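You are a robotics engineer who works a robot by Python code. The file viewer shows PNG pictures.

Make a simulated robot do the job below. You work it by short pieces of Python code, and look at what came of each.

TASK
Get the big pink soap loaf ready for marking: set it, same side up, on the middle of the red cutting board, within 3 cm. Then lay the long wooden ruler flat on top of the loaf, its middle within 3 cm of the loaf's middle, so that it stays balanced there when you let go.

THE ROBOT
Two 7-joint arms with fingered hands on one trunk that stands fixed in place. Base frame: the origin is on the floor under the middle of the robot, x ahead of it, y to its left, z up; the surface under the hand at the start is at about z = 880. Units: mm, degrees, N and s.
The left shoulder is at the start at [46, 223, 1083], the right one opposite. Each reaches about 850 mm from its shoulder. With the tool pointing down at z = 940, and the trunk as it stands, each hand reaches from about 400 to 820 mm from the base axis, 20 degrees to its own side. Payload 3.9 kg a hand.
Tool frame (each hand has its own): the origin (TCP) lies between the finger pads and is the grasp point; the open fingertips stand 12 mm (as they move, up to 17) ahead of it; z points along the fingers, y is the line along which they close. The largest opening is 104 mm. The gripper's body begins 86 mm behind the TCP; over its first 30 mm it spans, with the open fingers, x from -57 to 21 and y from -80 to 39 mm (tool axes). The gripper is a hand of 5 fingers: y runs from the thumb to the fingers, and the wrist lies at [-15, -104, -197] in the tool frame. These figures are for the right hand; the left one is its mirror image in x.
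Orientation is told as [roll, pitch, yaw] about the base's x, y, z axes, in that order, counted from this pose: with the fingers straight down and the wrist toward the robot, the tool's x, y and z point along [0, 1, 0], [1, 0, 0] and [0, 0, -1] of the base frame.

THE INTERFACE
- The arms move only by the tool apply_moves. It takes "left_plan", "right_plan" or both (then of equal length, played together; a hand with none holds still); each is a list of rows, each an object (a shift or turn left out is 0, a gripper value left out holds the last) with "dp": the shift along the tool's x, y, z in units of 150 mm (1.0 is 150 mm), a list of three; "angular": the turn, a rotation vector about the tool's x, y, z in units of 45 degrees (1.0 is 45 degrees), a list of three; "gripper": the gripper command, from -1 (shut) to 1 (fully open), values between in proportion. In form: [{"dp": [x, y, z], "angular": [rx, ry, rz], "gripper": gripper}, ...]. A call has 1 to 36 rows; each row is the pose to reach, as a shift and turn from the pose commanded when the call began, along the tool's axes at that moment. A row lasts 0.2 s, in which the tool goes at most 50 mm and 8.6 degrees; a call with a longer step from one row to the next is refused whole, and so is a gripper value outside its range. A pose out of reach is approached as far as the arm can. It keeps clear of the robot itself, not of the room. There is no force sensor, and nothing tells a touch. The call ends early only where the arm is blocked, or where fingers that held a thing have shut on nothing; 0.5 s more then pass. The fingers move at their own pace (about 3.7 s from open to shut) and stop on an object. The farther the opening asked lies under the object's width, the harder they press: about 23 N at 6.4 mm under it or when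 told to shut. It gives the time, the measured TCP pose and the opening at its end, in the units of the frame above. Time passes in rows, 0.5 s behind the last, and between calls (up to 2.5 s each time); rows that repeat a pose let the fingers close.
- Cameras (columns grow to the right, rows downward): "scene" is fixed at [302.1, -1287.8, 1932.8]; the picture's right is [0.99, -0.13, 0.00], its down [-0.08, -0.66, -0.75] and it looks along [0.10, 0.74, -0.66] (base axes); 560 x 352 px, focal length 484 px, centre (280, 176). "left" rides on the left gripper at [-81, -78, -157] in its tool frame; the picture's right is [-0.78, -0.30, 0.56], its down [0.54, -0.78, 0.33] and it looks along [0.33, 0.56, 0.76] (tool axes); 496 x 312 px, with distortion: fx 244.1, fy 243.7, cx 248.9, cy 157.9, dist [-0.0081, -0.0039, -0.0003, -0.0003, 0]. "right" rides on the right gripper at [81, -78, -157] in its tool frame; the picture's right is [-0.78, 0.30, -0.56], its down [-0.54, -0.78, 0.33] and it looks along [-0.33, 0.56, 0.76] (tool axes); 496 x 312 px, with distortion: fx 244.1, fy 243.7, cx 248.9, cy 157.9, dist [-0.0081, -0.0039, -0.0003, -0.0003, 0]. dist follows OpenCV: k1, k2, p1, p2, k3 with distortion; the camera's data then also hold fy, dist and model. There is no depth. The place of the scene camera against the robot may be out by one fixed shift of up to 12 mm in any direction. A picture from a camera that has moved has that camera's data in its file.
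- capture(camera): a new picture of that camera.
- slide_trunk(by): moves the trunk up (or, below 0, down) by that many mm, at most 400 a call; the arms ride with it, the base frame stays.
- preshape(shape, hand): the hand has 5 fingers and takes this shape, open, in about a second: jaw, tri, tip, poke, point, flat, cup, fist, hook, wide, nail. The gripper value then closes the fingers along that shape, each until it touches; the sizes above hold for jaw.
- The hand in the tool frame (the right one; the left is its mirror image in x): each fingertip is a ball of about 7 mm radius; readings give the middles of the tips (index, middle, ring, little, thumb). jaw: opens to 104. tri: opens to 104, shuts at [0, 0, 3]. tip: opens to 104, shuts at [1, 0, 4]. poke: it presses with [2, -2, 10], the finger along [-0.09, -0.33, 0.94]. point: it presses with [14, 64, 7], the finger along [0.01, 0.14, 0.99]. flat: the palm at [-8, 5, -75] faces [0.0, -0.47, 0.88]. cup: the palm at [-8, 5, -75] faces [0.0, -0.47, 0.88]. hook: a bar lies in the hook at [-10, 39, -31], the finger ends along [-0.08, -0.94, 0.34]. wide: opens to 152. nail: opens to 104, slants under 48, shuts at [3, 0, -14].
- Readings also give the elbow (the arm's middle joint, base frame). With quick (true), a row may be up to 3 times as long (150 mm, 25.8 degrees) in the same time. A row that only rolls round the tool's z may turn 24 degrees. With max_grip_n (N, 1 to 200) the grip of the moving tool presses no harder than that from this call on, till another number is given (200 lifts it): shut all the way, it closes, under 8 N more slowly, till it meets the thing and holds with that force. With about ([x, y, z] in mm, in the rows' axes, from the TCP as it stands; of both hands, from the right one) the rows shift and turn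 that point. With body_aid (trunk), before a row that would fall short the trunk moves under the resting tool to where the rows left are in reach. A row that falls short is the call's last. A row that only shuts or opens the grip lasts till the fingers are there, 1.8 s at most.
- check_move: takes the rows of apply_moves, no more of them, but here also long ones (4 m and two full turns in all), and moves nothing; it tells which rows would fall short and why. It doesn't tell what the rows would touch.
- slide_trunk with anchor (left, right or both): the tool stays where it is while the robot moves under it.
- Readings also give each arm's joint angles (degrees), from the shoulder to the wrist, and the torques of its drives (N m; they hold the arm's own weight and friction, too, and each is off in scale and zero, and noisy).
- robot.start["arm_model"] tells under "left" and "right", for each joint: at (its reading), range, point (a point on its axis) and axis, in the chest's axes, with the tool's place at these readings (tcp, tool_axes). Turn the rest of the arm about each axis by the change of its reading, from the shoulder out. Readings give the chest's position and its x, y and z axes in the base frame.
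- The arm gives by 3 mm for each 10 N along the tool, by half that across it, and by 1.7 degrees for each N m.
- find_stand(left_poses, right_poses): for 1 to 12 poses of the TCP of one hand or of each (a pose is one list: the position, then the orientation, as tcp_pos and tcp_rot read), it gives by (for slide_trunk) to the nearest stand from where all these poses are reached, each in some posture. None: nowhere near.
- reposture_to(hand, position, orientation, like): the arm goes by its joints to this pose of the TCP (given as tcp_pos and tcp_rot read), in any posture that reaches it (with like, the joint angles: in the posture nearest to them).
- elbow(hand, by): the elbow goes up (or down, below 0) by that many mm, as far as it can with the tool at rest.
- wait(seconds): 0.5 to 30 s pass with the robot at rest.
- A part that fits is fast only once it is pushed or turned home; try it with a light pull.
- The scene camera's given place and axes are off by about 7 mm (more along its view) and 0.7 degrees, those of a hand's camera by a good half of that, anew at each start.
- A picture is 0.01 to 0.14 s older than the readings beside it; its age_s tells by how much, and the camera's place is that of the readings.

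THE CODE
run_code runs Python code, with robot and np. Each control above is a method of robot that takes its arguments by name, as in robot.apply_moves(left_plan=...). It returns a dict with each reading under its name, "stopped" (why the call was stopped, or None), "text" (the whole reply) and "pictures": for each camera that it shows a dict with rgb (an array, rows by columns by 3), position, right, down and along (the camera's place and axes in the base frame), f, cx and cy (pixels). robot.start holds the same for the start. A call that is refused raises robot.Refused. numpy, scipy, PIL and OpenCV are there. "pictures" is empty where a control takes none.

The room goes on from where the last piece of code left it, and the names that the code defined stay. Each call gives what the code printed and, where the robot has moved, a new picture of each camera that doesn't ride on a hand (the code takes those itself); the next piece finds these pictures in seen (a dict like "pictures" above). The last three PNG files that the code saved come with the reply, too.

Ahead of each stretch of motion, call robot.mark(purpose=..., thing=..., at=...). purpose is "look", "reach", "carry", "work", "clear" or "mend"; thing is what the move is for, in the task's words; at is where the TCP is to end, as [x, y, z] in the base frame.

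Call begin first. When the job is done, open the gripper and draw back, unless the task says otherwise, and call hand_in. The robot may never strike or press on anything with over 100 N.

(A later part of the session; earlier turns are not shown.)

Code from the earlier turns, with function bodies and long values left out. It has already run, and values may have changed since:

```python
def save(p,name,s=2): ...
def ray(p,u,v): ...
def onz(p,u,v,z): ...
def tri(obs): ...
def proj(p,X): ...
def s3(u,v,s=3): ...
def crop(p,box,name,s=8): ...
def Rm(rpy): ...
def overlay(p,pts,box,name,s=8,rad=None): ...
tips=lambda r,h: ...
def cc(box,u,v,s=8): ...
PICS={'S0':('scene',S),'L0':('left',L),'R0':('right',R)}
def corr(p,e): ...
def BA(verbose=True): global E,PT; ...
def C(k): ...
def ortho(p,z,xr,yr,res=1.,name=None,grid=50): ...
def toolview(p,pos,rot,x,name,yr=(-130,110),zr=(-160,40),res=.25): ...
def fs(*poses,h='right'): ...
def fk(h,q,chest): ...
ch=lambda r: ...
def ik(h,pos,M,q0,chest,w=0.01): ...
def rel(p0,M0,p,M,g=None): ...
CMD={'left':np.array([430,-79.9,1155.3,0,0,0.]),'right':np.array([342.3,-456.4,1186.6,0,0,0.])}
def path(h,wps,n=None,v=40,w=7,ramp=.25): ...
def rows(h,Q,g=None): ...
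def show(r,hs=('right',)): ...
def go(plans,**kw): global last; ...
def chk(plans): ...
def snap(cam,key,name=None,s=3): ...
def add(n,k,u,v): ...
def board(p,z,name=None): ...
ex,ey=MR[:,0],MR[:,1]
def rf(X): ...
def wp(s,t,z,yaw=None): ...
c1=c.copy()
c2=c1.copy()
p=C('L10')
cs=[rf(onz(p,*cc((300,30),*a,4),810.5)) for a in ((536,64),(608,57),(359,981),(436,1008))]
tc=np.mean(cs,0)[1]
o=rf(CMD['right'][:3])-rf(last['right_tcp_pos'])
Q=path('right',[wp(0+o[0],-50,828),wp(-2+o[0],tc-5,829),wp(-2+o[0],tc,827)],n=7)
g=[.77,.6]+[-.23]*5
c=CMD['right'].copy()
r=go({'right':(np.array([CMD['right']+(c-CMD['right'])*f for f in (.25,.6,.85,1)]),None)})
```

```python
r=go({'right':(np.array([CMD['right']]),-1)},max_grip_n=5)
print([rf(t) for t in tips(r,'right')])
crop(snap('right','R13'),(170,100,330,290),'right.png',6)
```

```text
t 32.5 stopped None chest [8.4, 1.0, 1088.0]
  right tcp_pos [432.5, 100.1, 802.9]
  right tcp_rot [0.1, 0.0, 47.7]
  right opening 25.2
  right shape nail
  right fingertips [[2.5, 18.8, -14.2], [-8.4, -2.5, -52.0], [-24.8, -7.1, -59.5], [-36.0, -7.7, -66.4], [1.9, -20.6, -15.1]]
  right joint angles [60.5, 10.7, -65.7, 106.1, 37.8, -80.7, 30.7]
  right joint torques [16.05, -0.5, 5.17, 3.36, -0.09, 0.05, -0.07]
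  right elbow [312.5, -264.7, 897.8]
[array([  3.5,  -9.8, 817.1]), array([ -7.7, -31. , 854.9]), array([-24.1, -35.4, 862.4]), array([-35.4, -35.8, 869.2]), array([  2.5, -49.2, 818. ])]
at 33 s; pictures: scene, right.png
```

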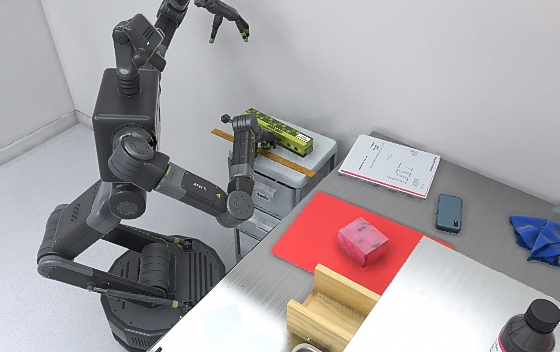

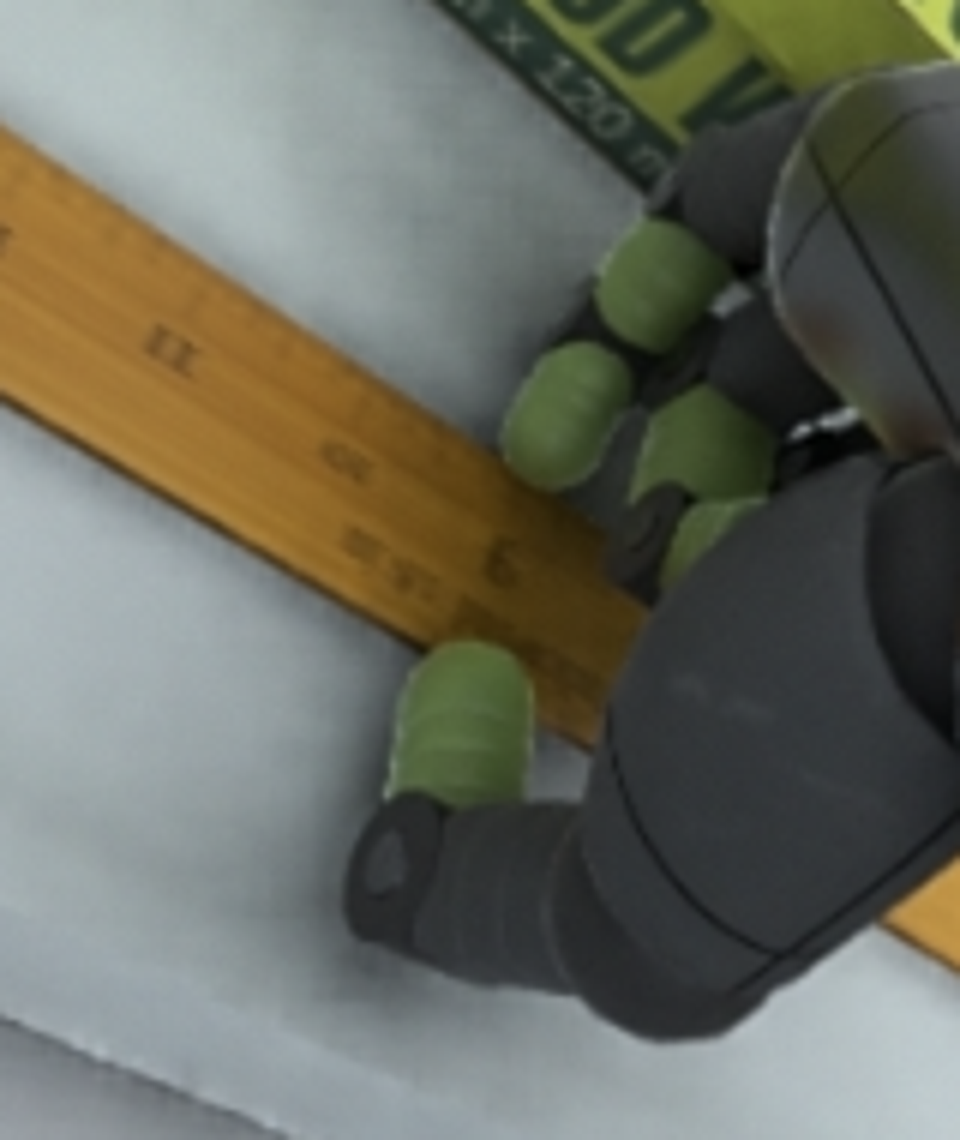

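```python
robot.mark(purpose='carry',thing='long wooden ruler',at=[654,-454,934])
c=CMD['right'].copy()
Q=np.array([c+[0,0,dz,0,0,0] for dz in (4,10,18,26)])
r=go({'right':(Q,None)})
print([rf(t) for t in tips(r,'right')])
snap('right','R14','right.png',3);crop(snap('left','L14'),(300,30,496,300),'left.png',4);crop(snap('scene','S14'),(190,80,350,220),'a.png',7)
```

```text
t 33.9 stopped None chest [7.7, 1.1, 1088.9]
  right tcp_pos [432.1, 99.7, 828.3]
  right tcp_rot [0.0, 0.3, 47.7]
  right opening 23.7
  right shape nail
  right fingertips [[3.6, 19.2, -14.3], [-9.4, -2.4, -57.1], [-25.2, -4.8, -64.2], [-37.5, -5.5, -70.0], [2.9, -20.9, -14.9]]
  right joint angles [62.7, 9.9, -64.0, 107.3, 40.0, -84.0, 31.3]
  right joint torques [17.34, -1.26, 6.85, 4.33, -0.22, 0.62, -0.04]
  right elbow [316.8, -259.8, 907.0]
[array([  4.7,  -9.9, 842.5]), array([ -8.6, -31.1, 885.4]), array([-24.4, -33.3, 892.5]), array([-36.7, -33.8, 898.3]), array([  3.5, -50. , 843.3])]
at 34 s; pictures: scene, right.png, left.png, a.png
```

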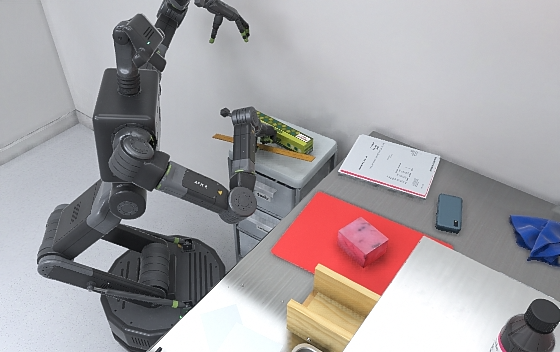

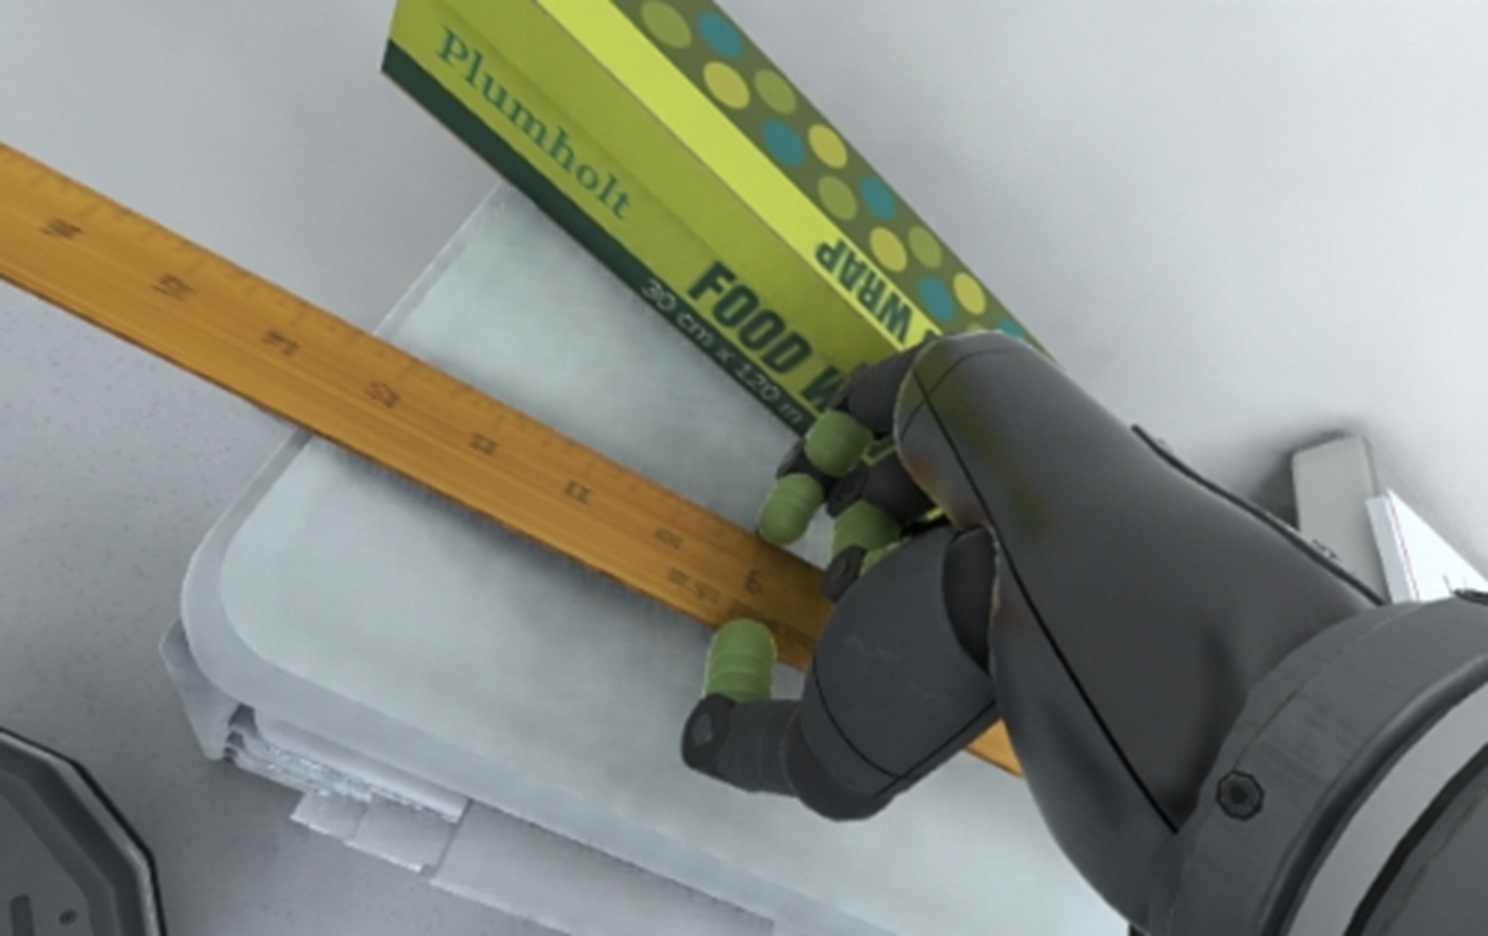

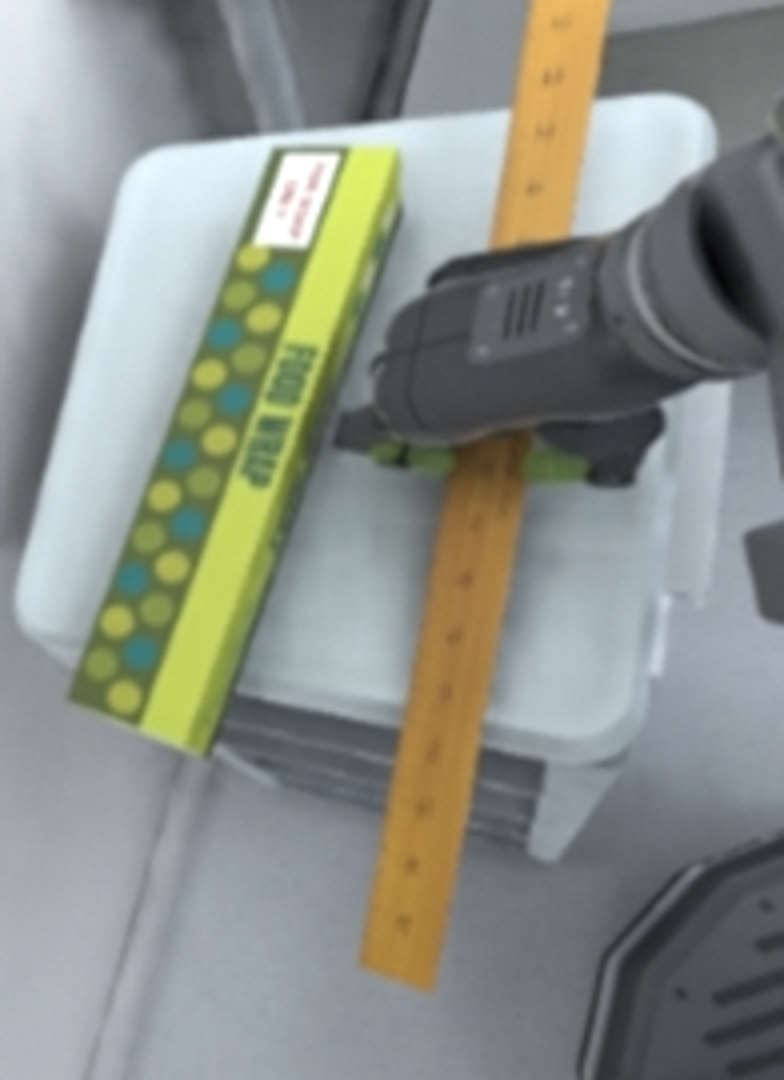

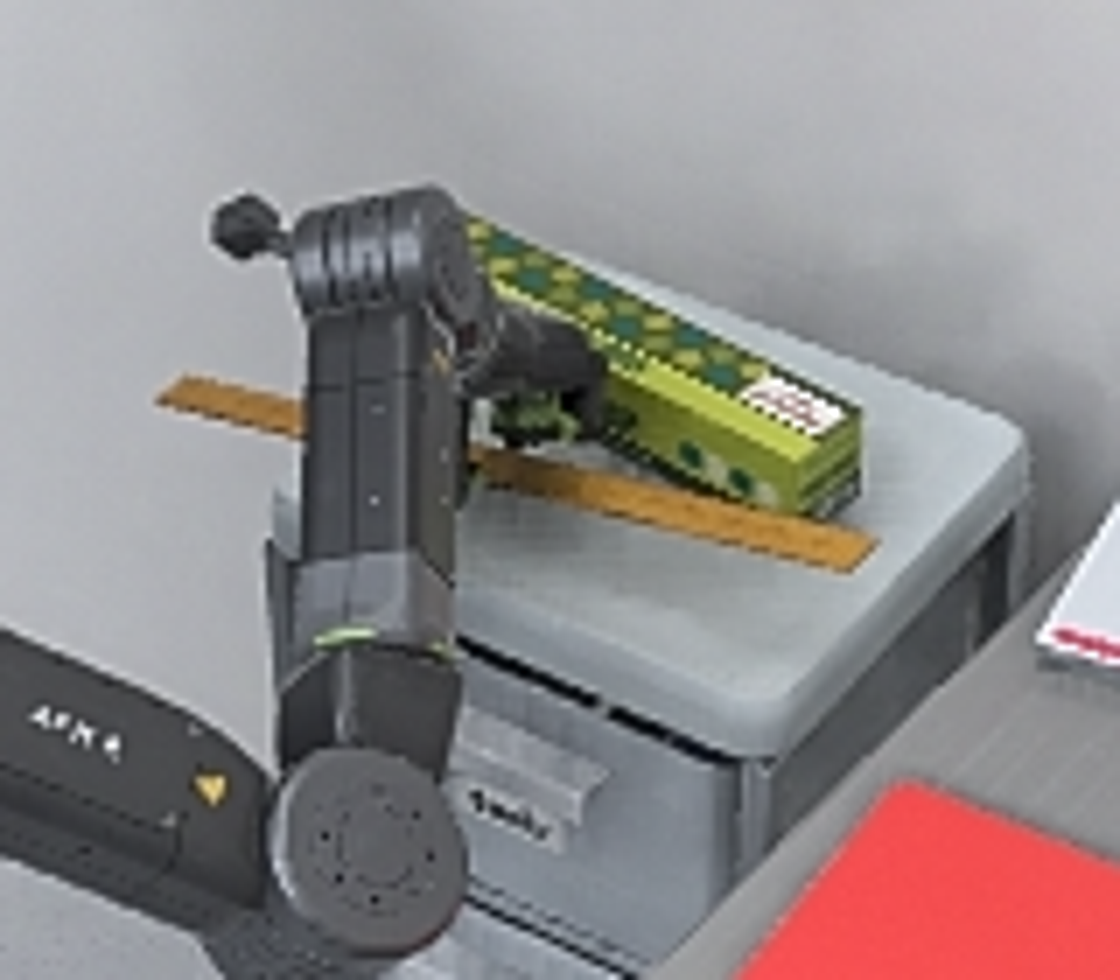

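```python
Lp,Sp,Rp=C('L14'),C('S14'),C('R14')
for a,b in (((359,965),(186,374)),((433,995),(153,402))):
    X,e=tri([(Lp,*cc((300,30),*a,4)),(Sp,*cc((190,80),*b,7))]);print(rf(X),e)
for n,a,b in (('16',(413,866),(62,229)),('15',(424,807),(172,288)),('13',(444,695),(382,395)),('12',(455,637),(483,444)),('11',(466,580),(577,492))):
    X,e=tri([(Lp,*cc((300,30),*a,4)),(Rp,*s3(*b))]);print(n,rf(X),e)
print('edge',rf(onz(C('R11'),*s3(293,447),808.3)),rf(onz(C('R11'),*s3(372,347),808.3)))
snap('right','R15','right.png',3);crop(snap('left','L15'),(300,0,496,300),'left.png',4)
print(np.abs(PICS['R15'][1]['rgb'].astype(int)-PICS['R14'][1]['rgb']).mean())
crop(PICS['R15'][1],(215,150,295,240),'a.png',12)
```

```text
[227.  -13.5 787.5] [1.4, 1.4]
[227.7 -41.8 784.9] [0.9, 0.9]
16 [177.4 -25.5 793.5] [0.5, 0.5]
15 [151.7 -25.6 798.5] [0.9, 0.9]
13 [101.4 -24.4 805.9] [0.3, 0.3]
12 [ 75.5 -24.3 812. ] [0.0, 0.0]
11 [ 49.9 -24.4 817.4] [0.2, 0.2]
edge [107.8 -43.8 808.3] [108.9 -11.5 808.3]
9.944207506203474
at 34 s; pictures: right.png, left.png, a.png
```

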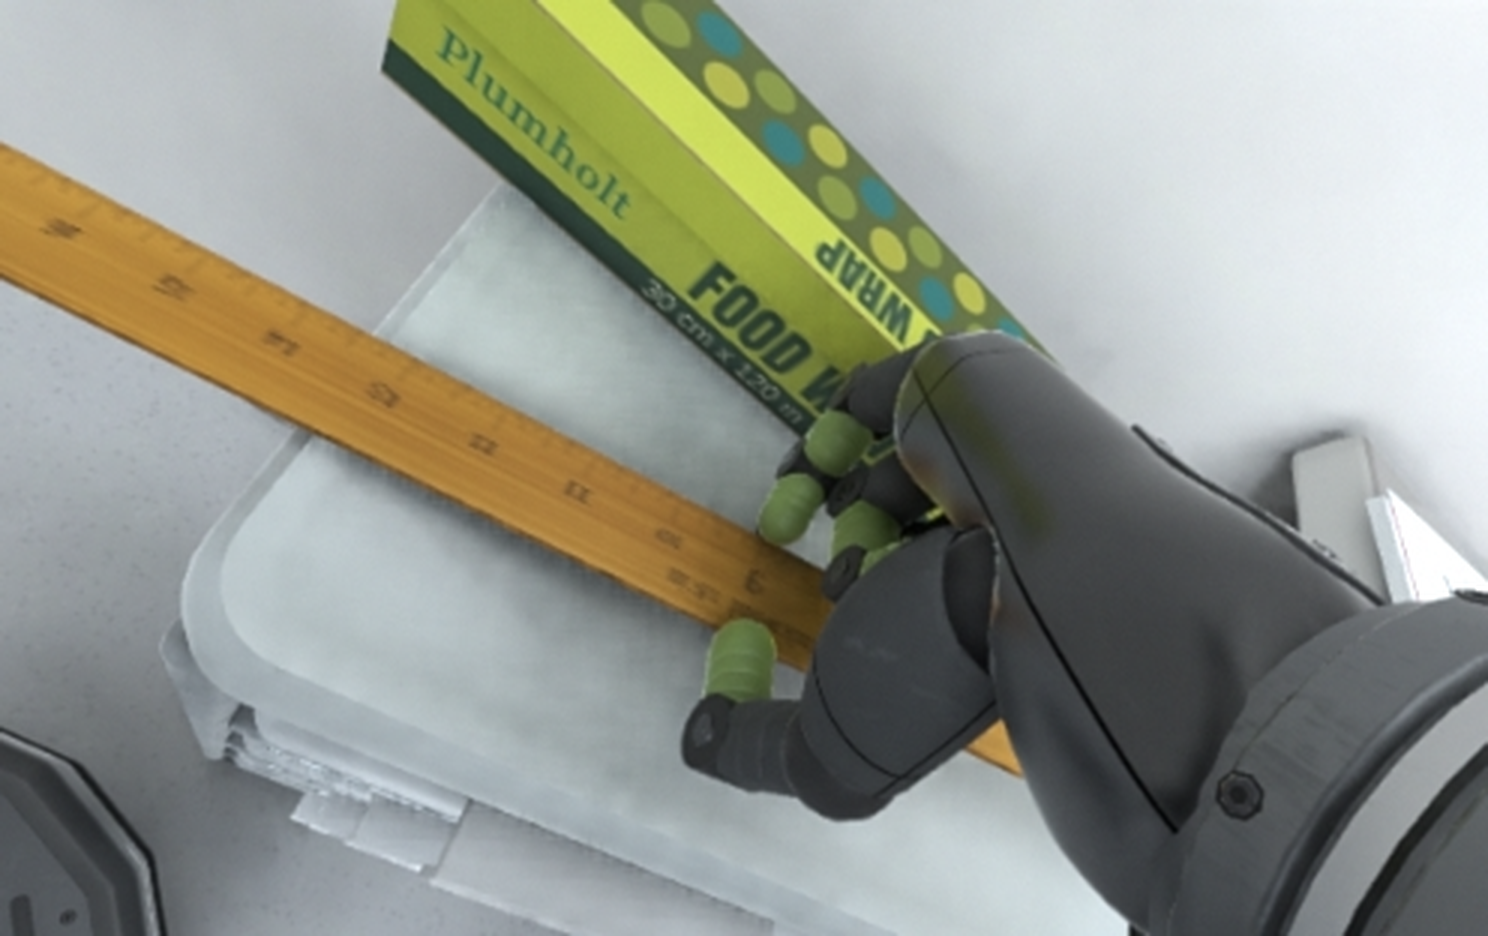

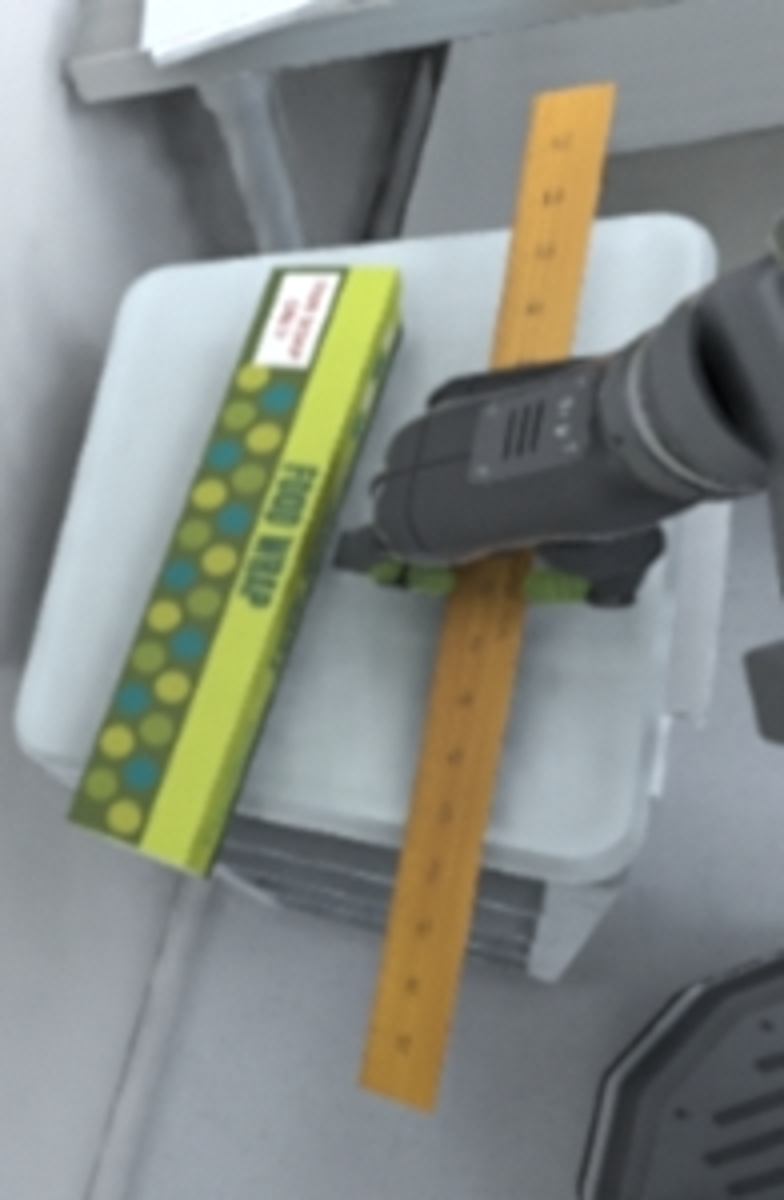

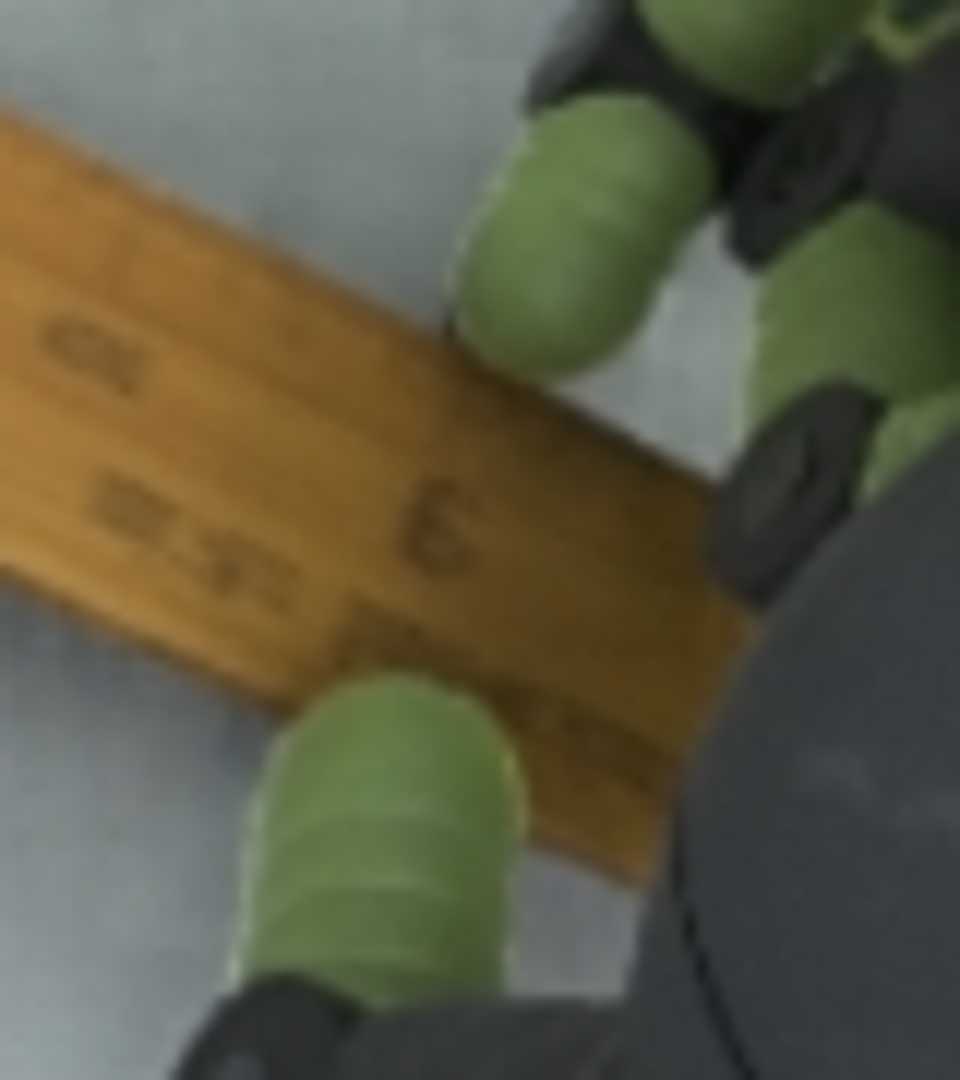

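```python
Lp=C('L15')
E4=[]
for a,b in (((359,1085),(186,374)),((433,1115),(153,402)),((533,95),(880,541)),((617,81),(848,577))):
    X,e=tri([(Lp,*cc((300,0),*a,4)),(Sp,*cc((190,80),*b,7))]);print(rf(X),e);E4.append(rf(X))
E4=np.array(E4);n_,f_=E4[:2].mean(0),E4[2:].mean(0);print('mid',E4.mean(0),'tilt',np.degrees(np.arctan2(f_[2]-n_[2],n_[0]-f_[0])),'z at edge',np.interp(108,[f_[0],n_[0]],[f_[2],n_[2]]),np.linalg.norm(n_-f_))
def avg(cam,n=8):
    ps=[robot.capture(camera=cam)['pictures'][cam] for i in range(n)]
    q=dict(ps[0]);q['rgb']=np.mean([p['rgb'] for p in ps],0).round().astype(np.uint8);return q
def bright(p,g=.6):
    q=dict(p);q['rgb']=(255*(p['rgb']/255.)**g).astype(np.uint8);return q
crop(bright(avg('right')),(215,150,295,240),'a.png',12)
crop(bright(PICS['R11'][1]),(215,145,295,245),'b.png',11)
crop(bright(avg('left')),(380,125,470,170),'c.png',14)
```

```text
[227.  -13.5 787.5] [1.4, 1.4]
[227.7 -41.8 784.9] [0.9, 0.9]
[-221.1  -10.   878.7] [1.5, 1.5]
[-222.4  -40.5  877.6] [1.9, 1.9]
mid [  2.8   -26.45  832.175] tilt 11.570984402149994 z at edge 810.6360554442218 458.422700681369
at 34 s; pictures: a.png, b.png, c.png
```

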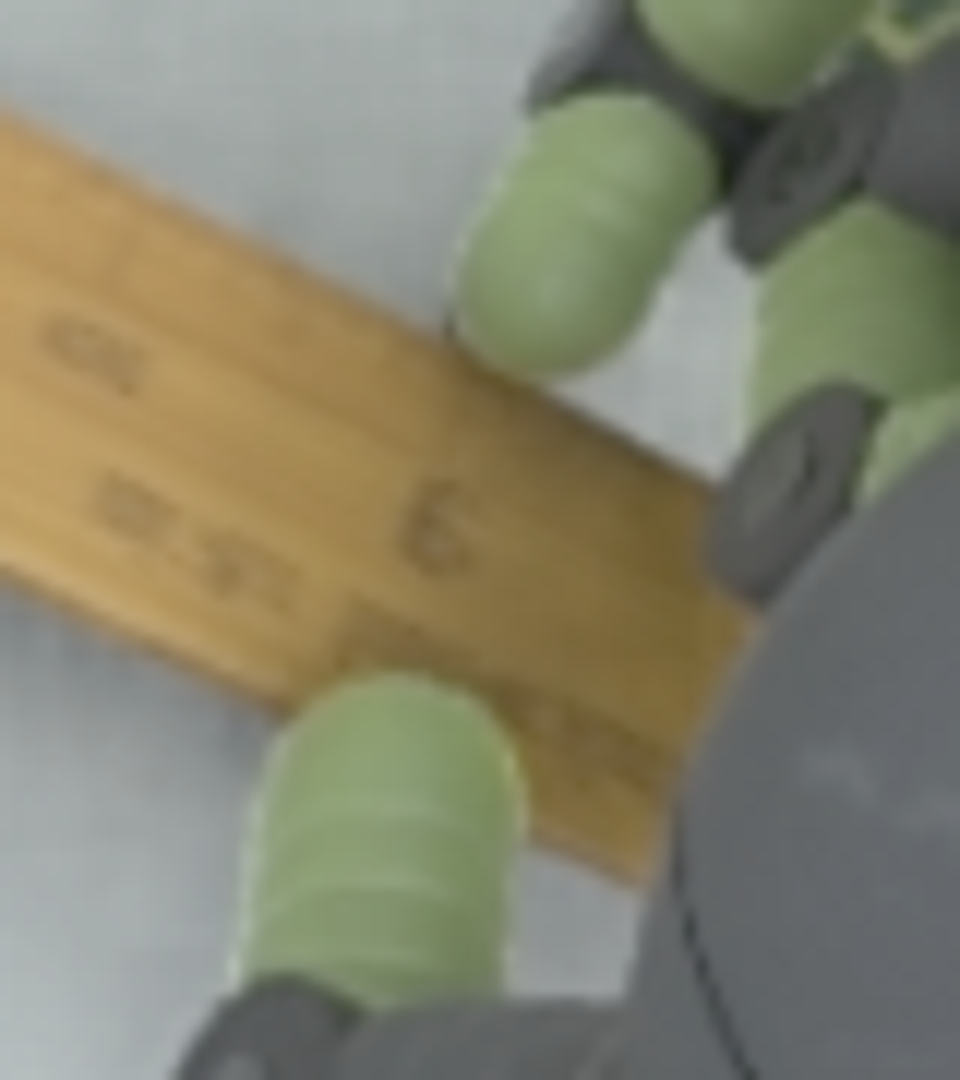

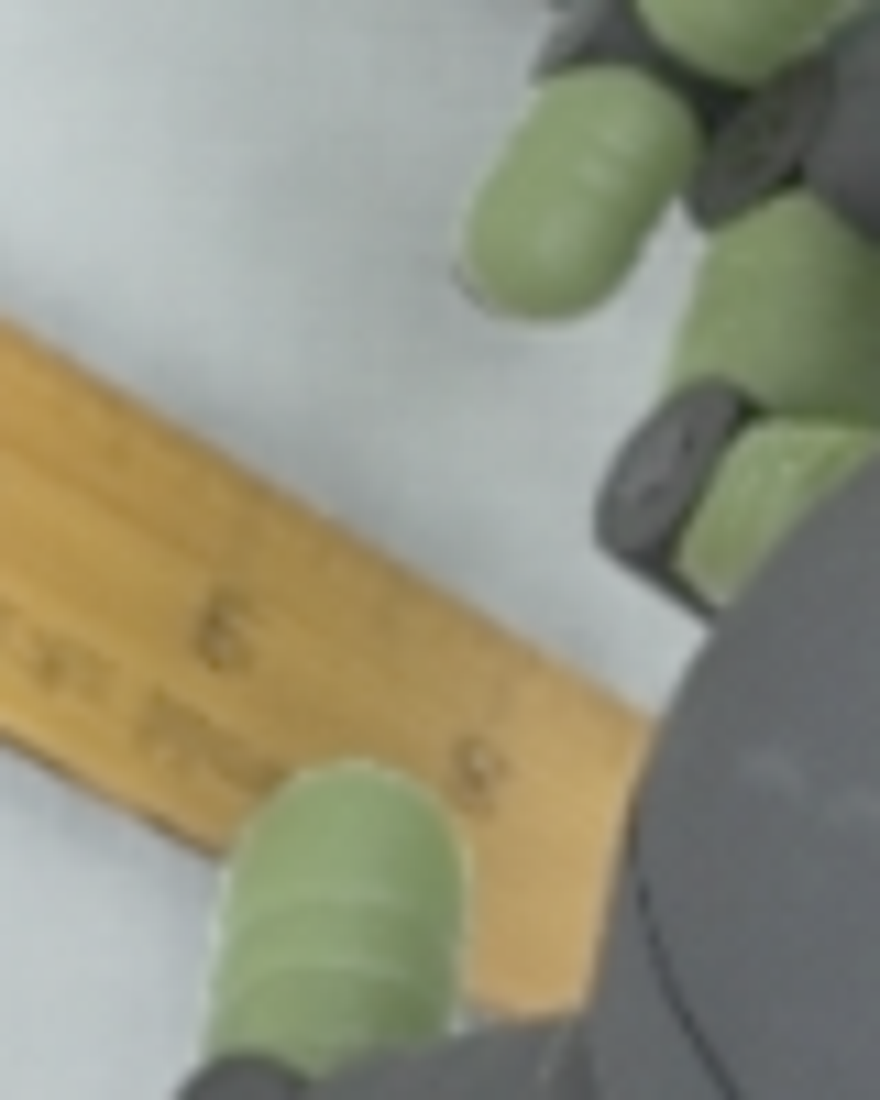

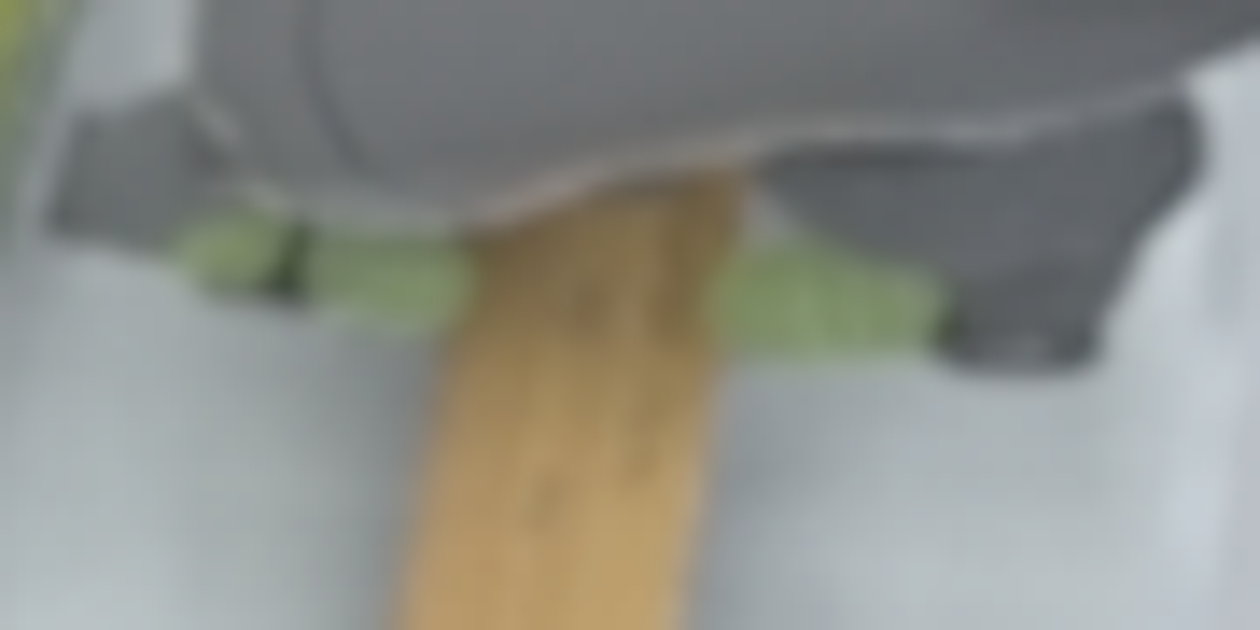

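```python
c=CMD['right'].copy()
Q=np.array([c+[0,0,dz,0,0,0] for dz in (4,9,13)])
r=go({'right':(Q,None)})
print([rf(t) for t in tips(r,'right')])
snap('right','R16','right.png',3);crop(snap('left','L16'),(300,0,496,300),'left.png',4);crop(snap('scene','S16'),(190,80,350,220),'a.png',7)
```

```text
t 34.7 stopped None chest [7.7, 1.2, 1088.9]
  right tcp_pos [432.2, 99.5, 841.6]
  right tcp_rot [0.0, 0.3, 47.7]
  right opening 23.5
  right shape nail
  right fingertips [[2.9, 18.6, -13.0], [-9.4, -2.4, -57.1], [-25.2, -4.8, -64.2], [-37.5, -5.5, -70.0], [2.9, -20.9, -14.9]]
  right joint angles [63.9, 9.5, -63.0, 107.7, 41.2, -85.6, 31.5]
  right joint torques [18.14, -1.48, 6.96, 4.52, -0.18, 0.52, 0.01]
  right elbow [324.3, -262.1, 909.2]
[array([  3.8, -10.6, 854.5]), array([ -8.8, -31.2, 898.7]), array([-24.6, -33.4, 905.8]), array([-36.9, -33.9, 911.6]), array([  3.3, -50.1, 856.6])]
at 35 s; pictures: scene, right.png, left.png, a.png
```

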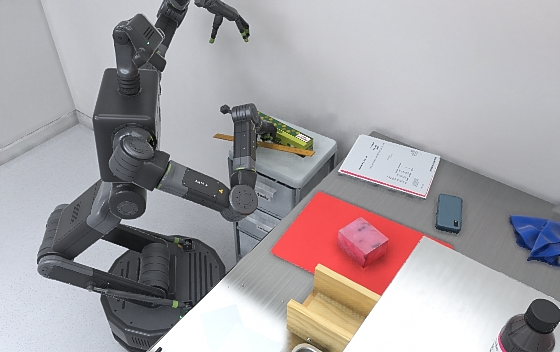

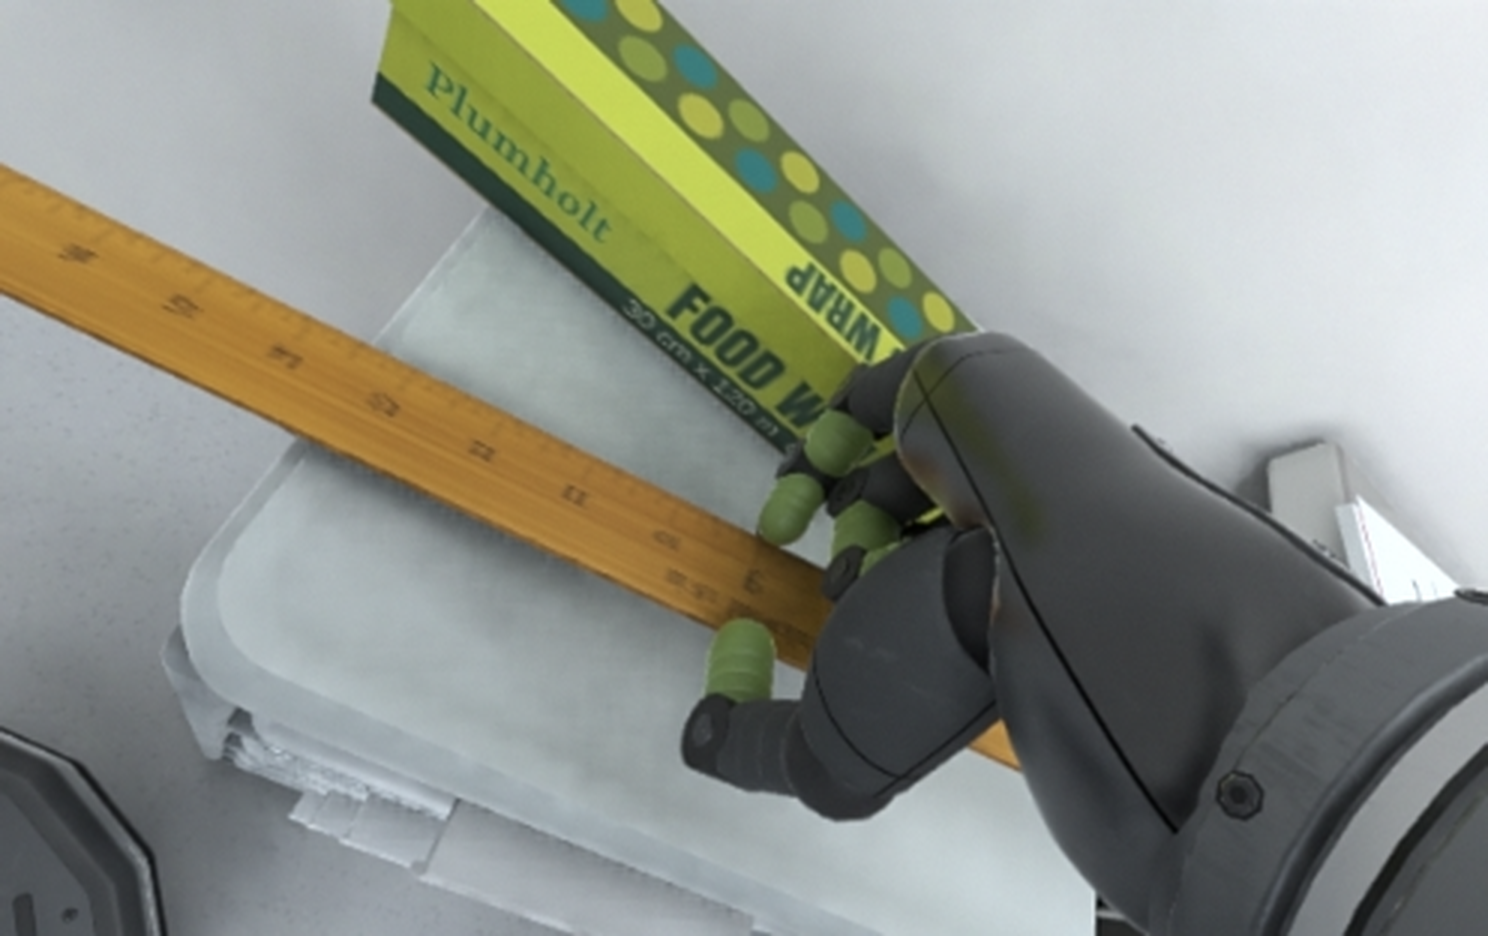

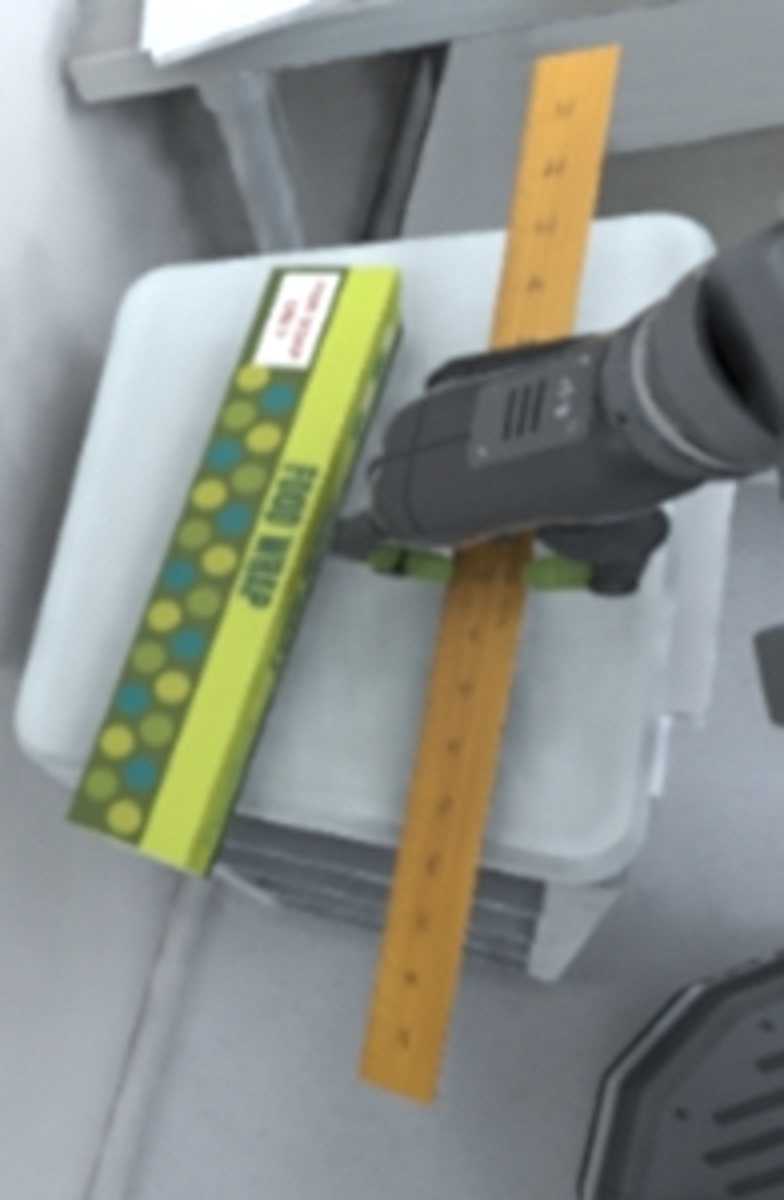

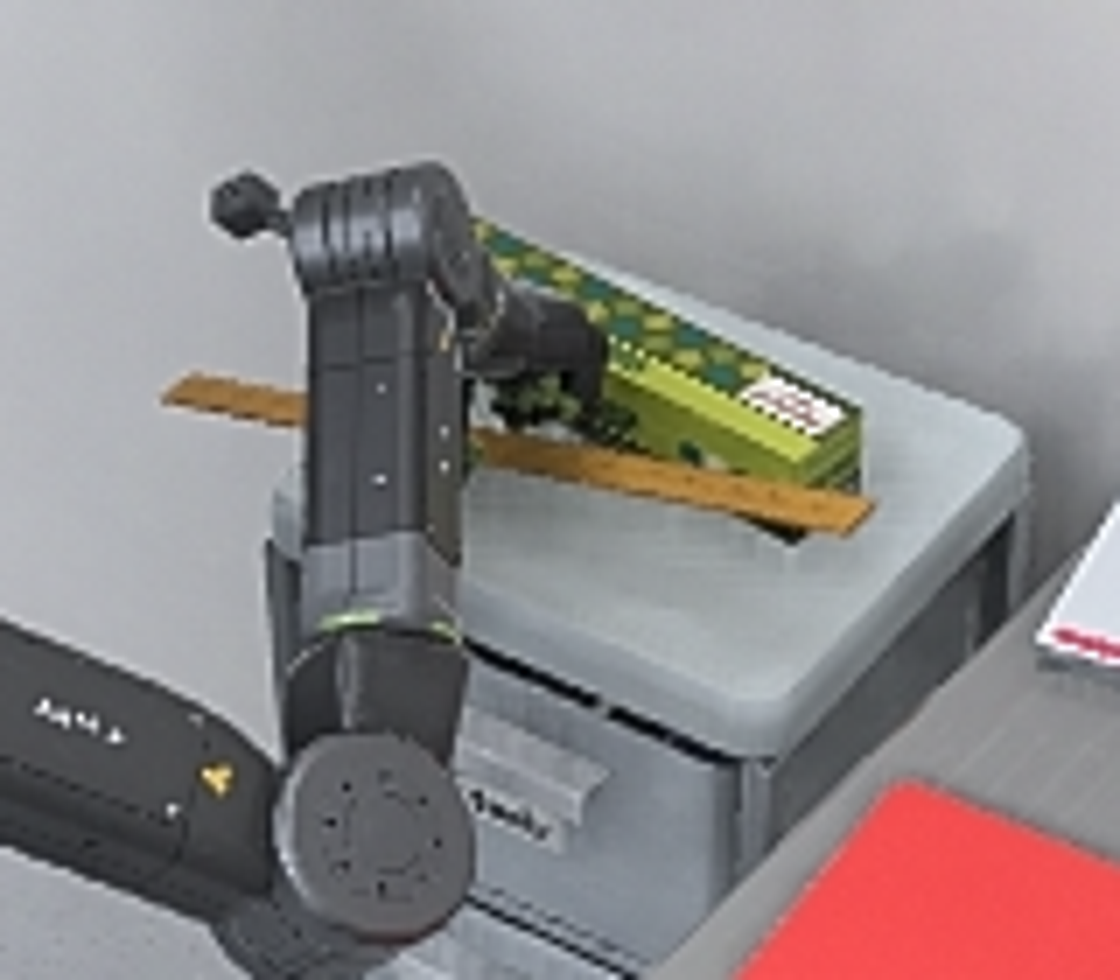

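```python
r=robot.capture(camera='right');print(r.get('t'),r.keys())
snap('right','R17','right.png',3);crop(snap('left','L17'),(300,0,496,300),'left.png',4);crop(snap('scene','S17'),(190,80,350,220),'a.png',7)
```

```text
None dict_keys(['stopped', 'text', 'taken', 'pictures'])
at 35 s; pictures: right.png, left.png, a.png
```

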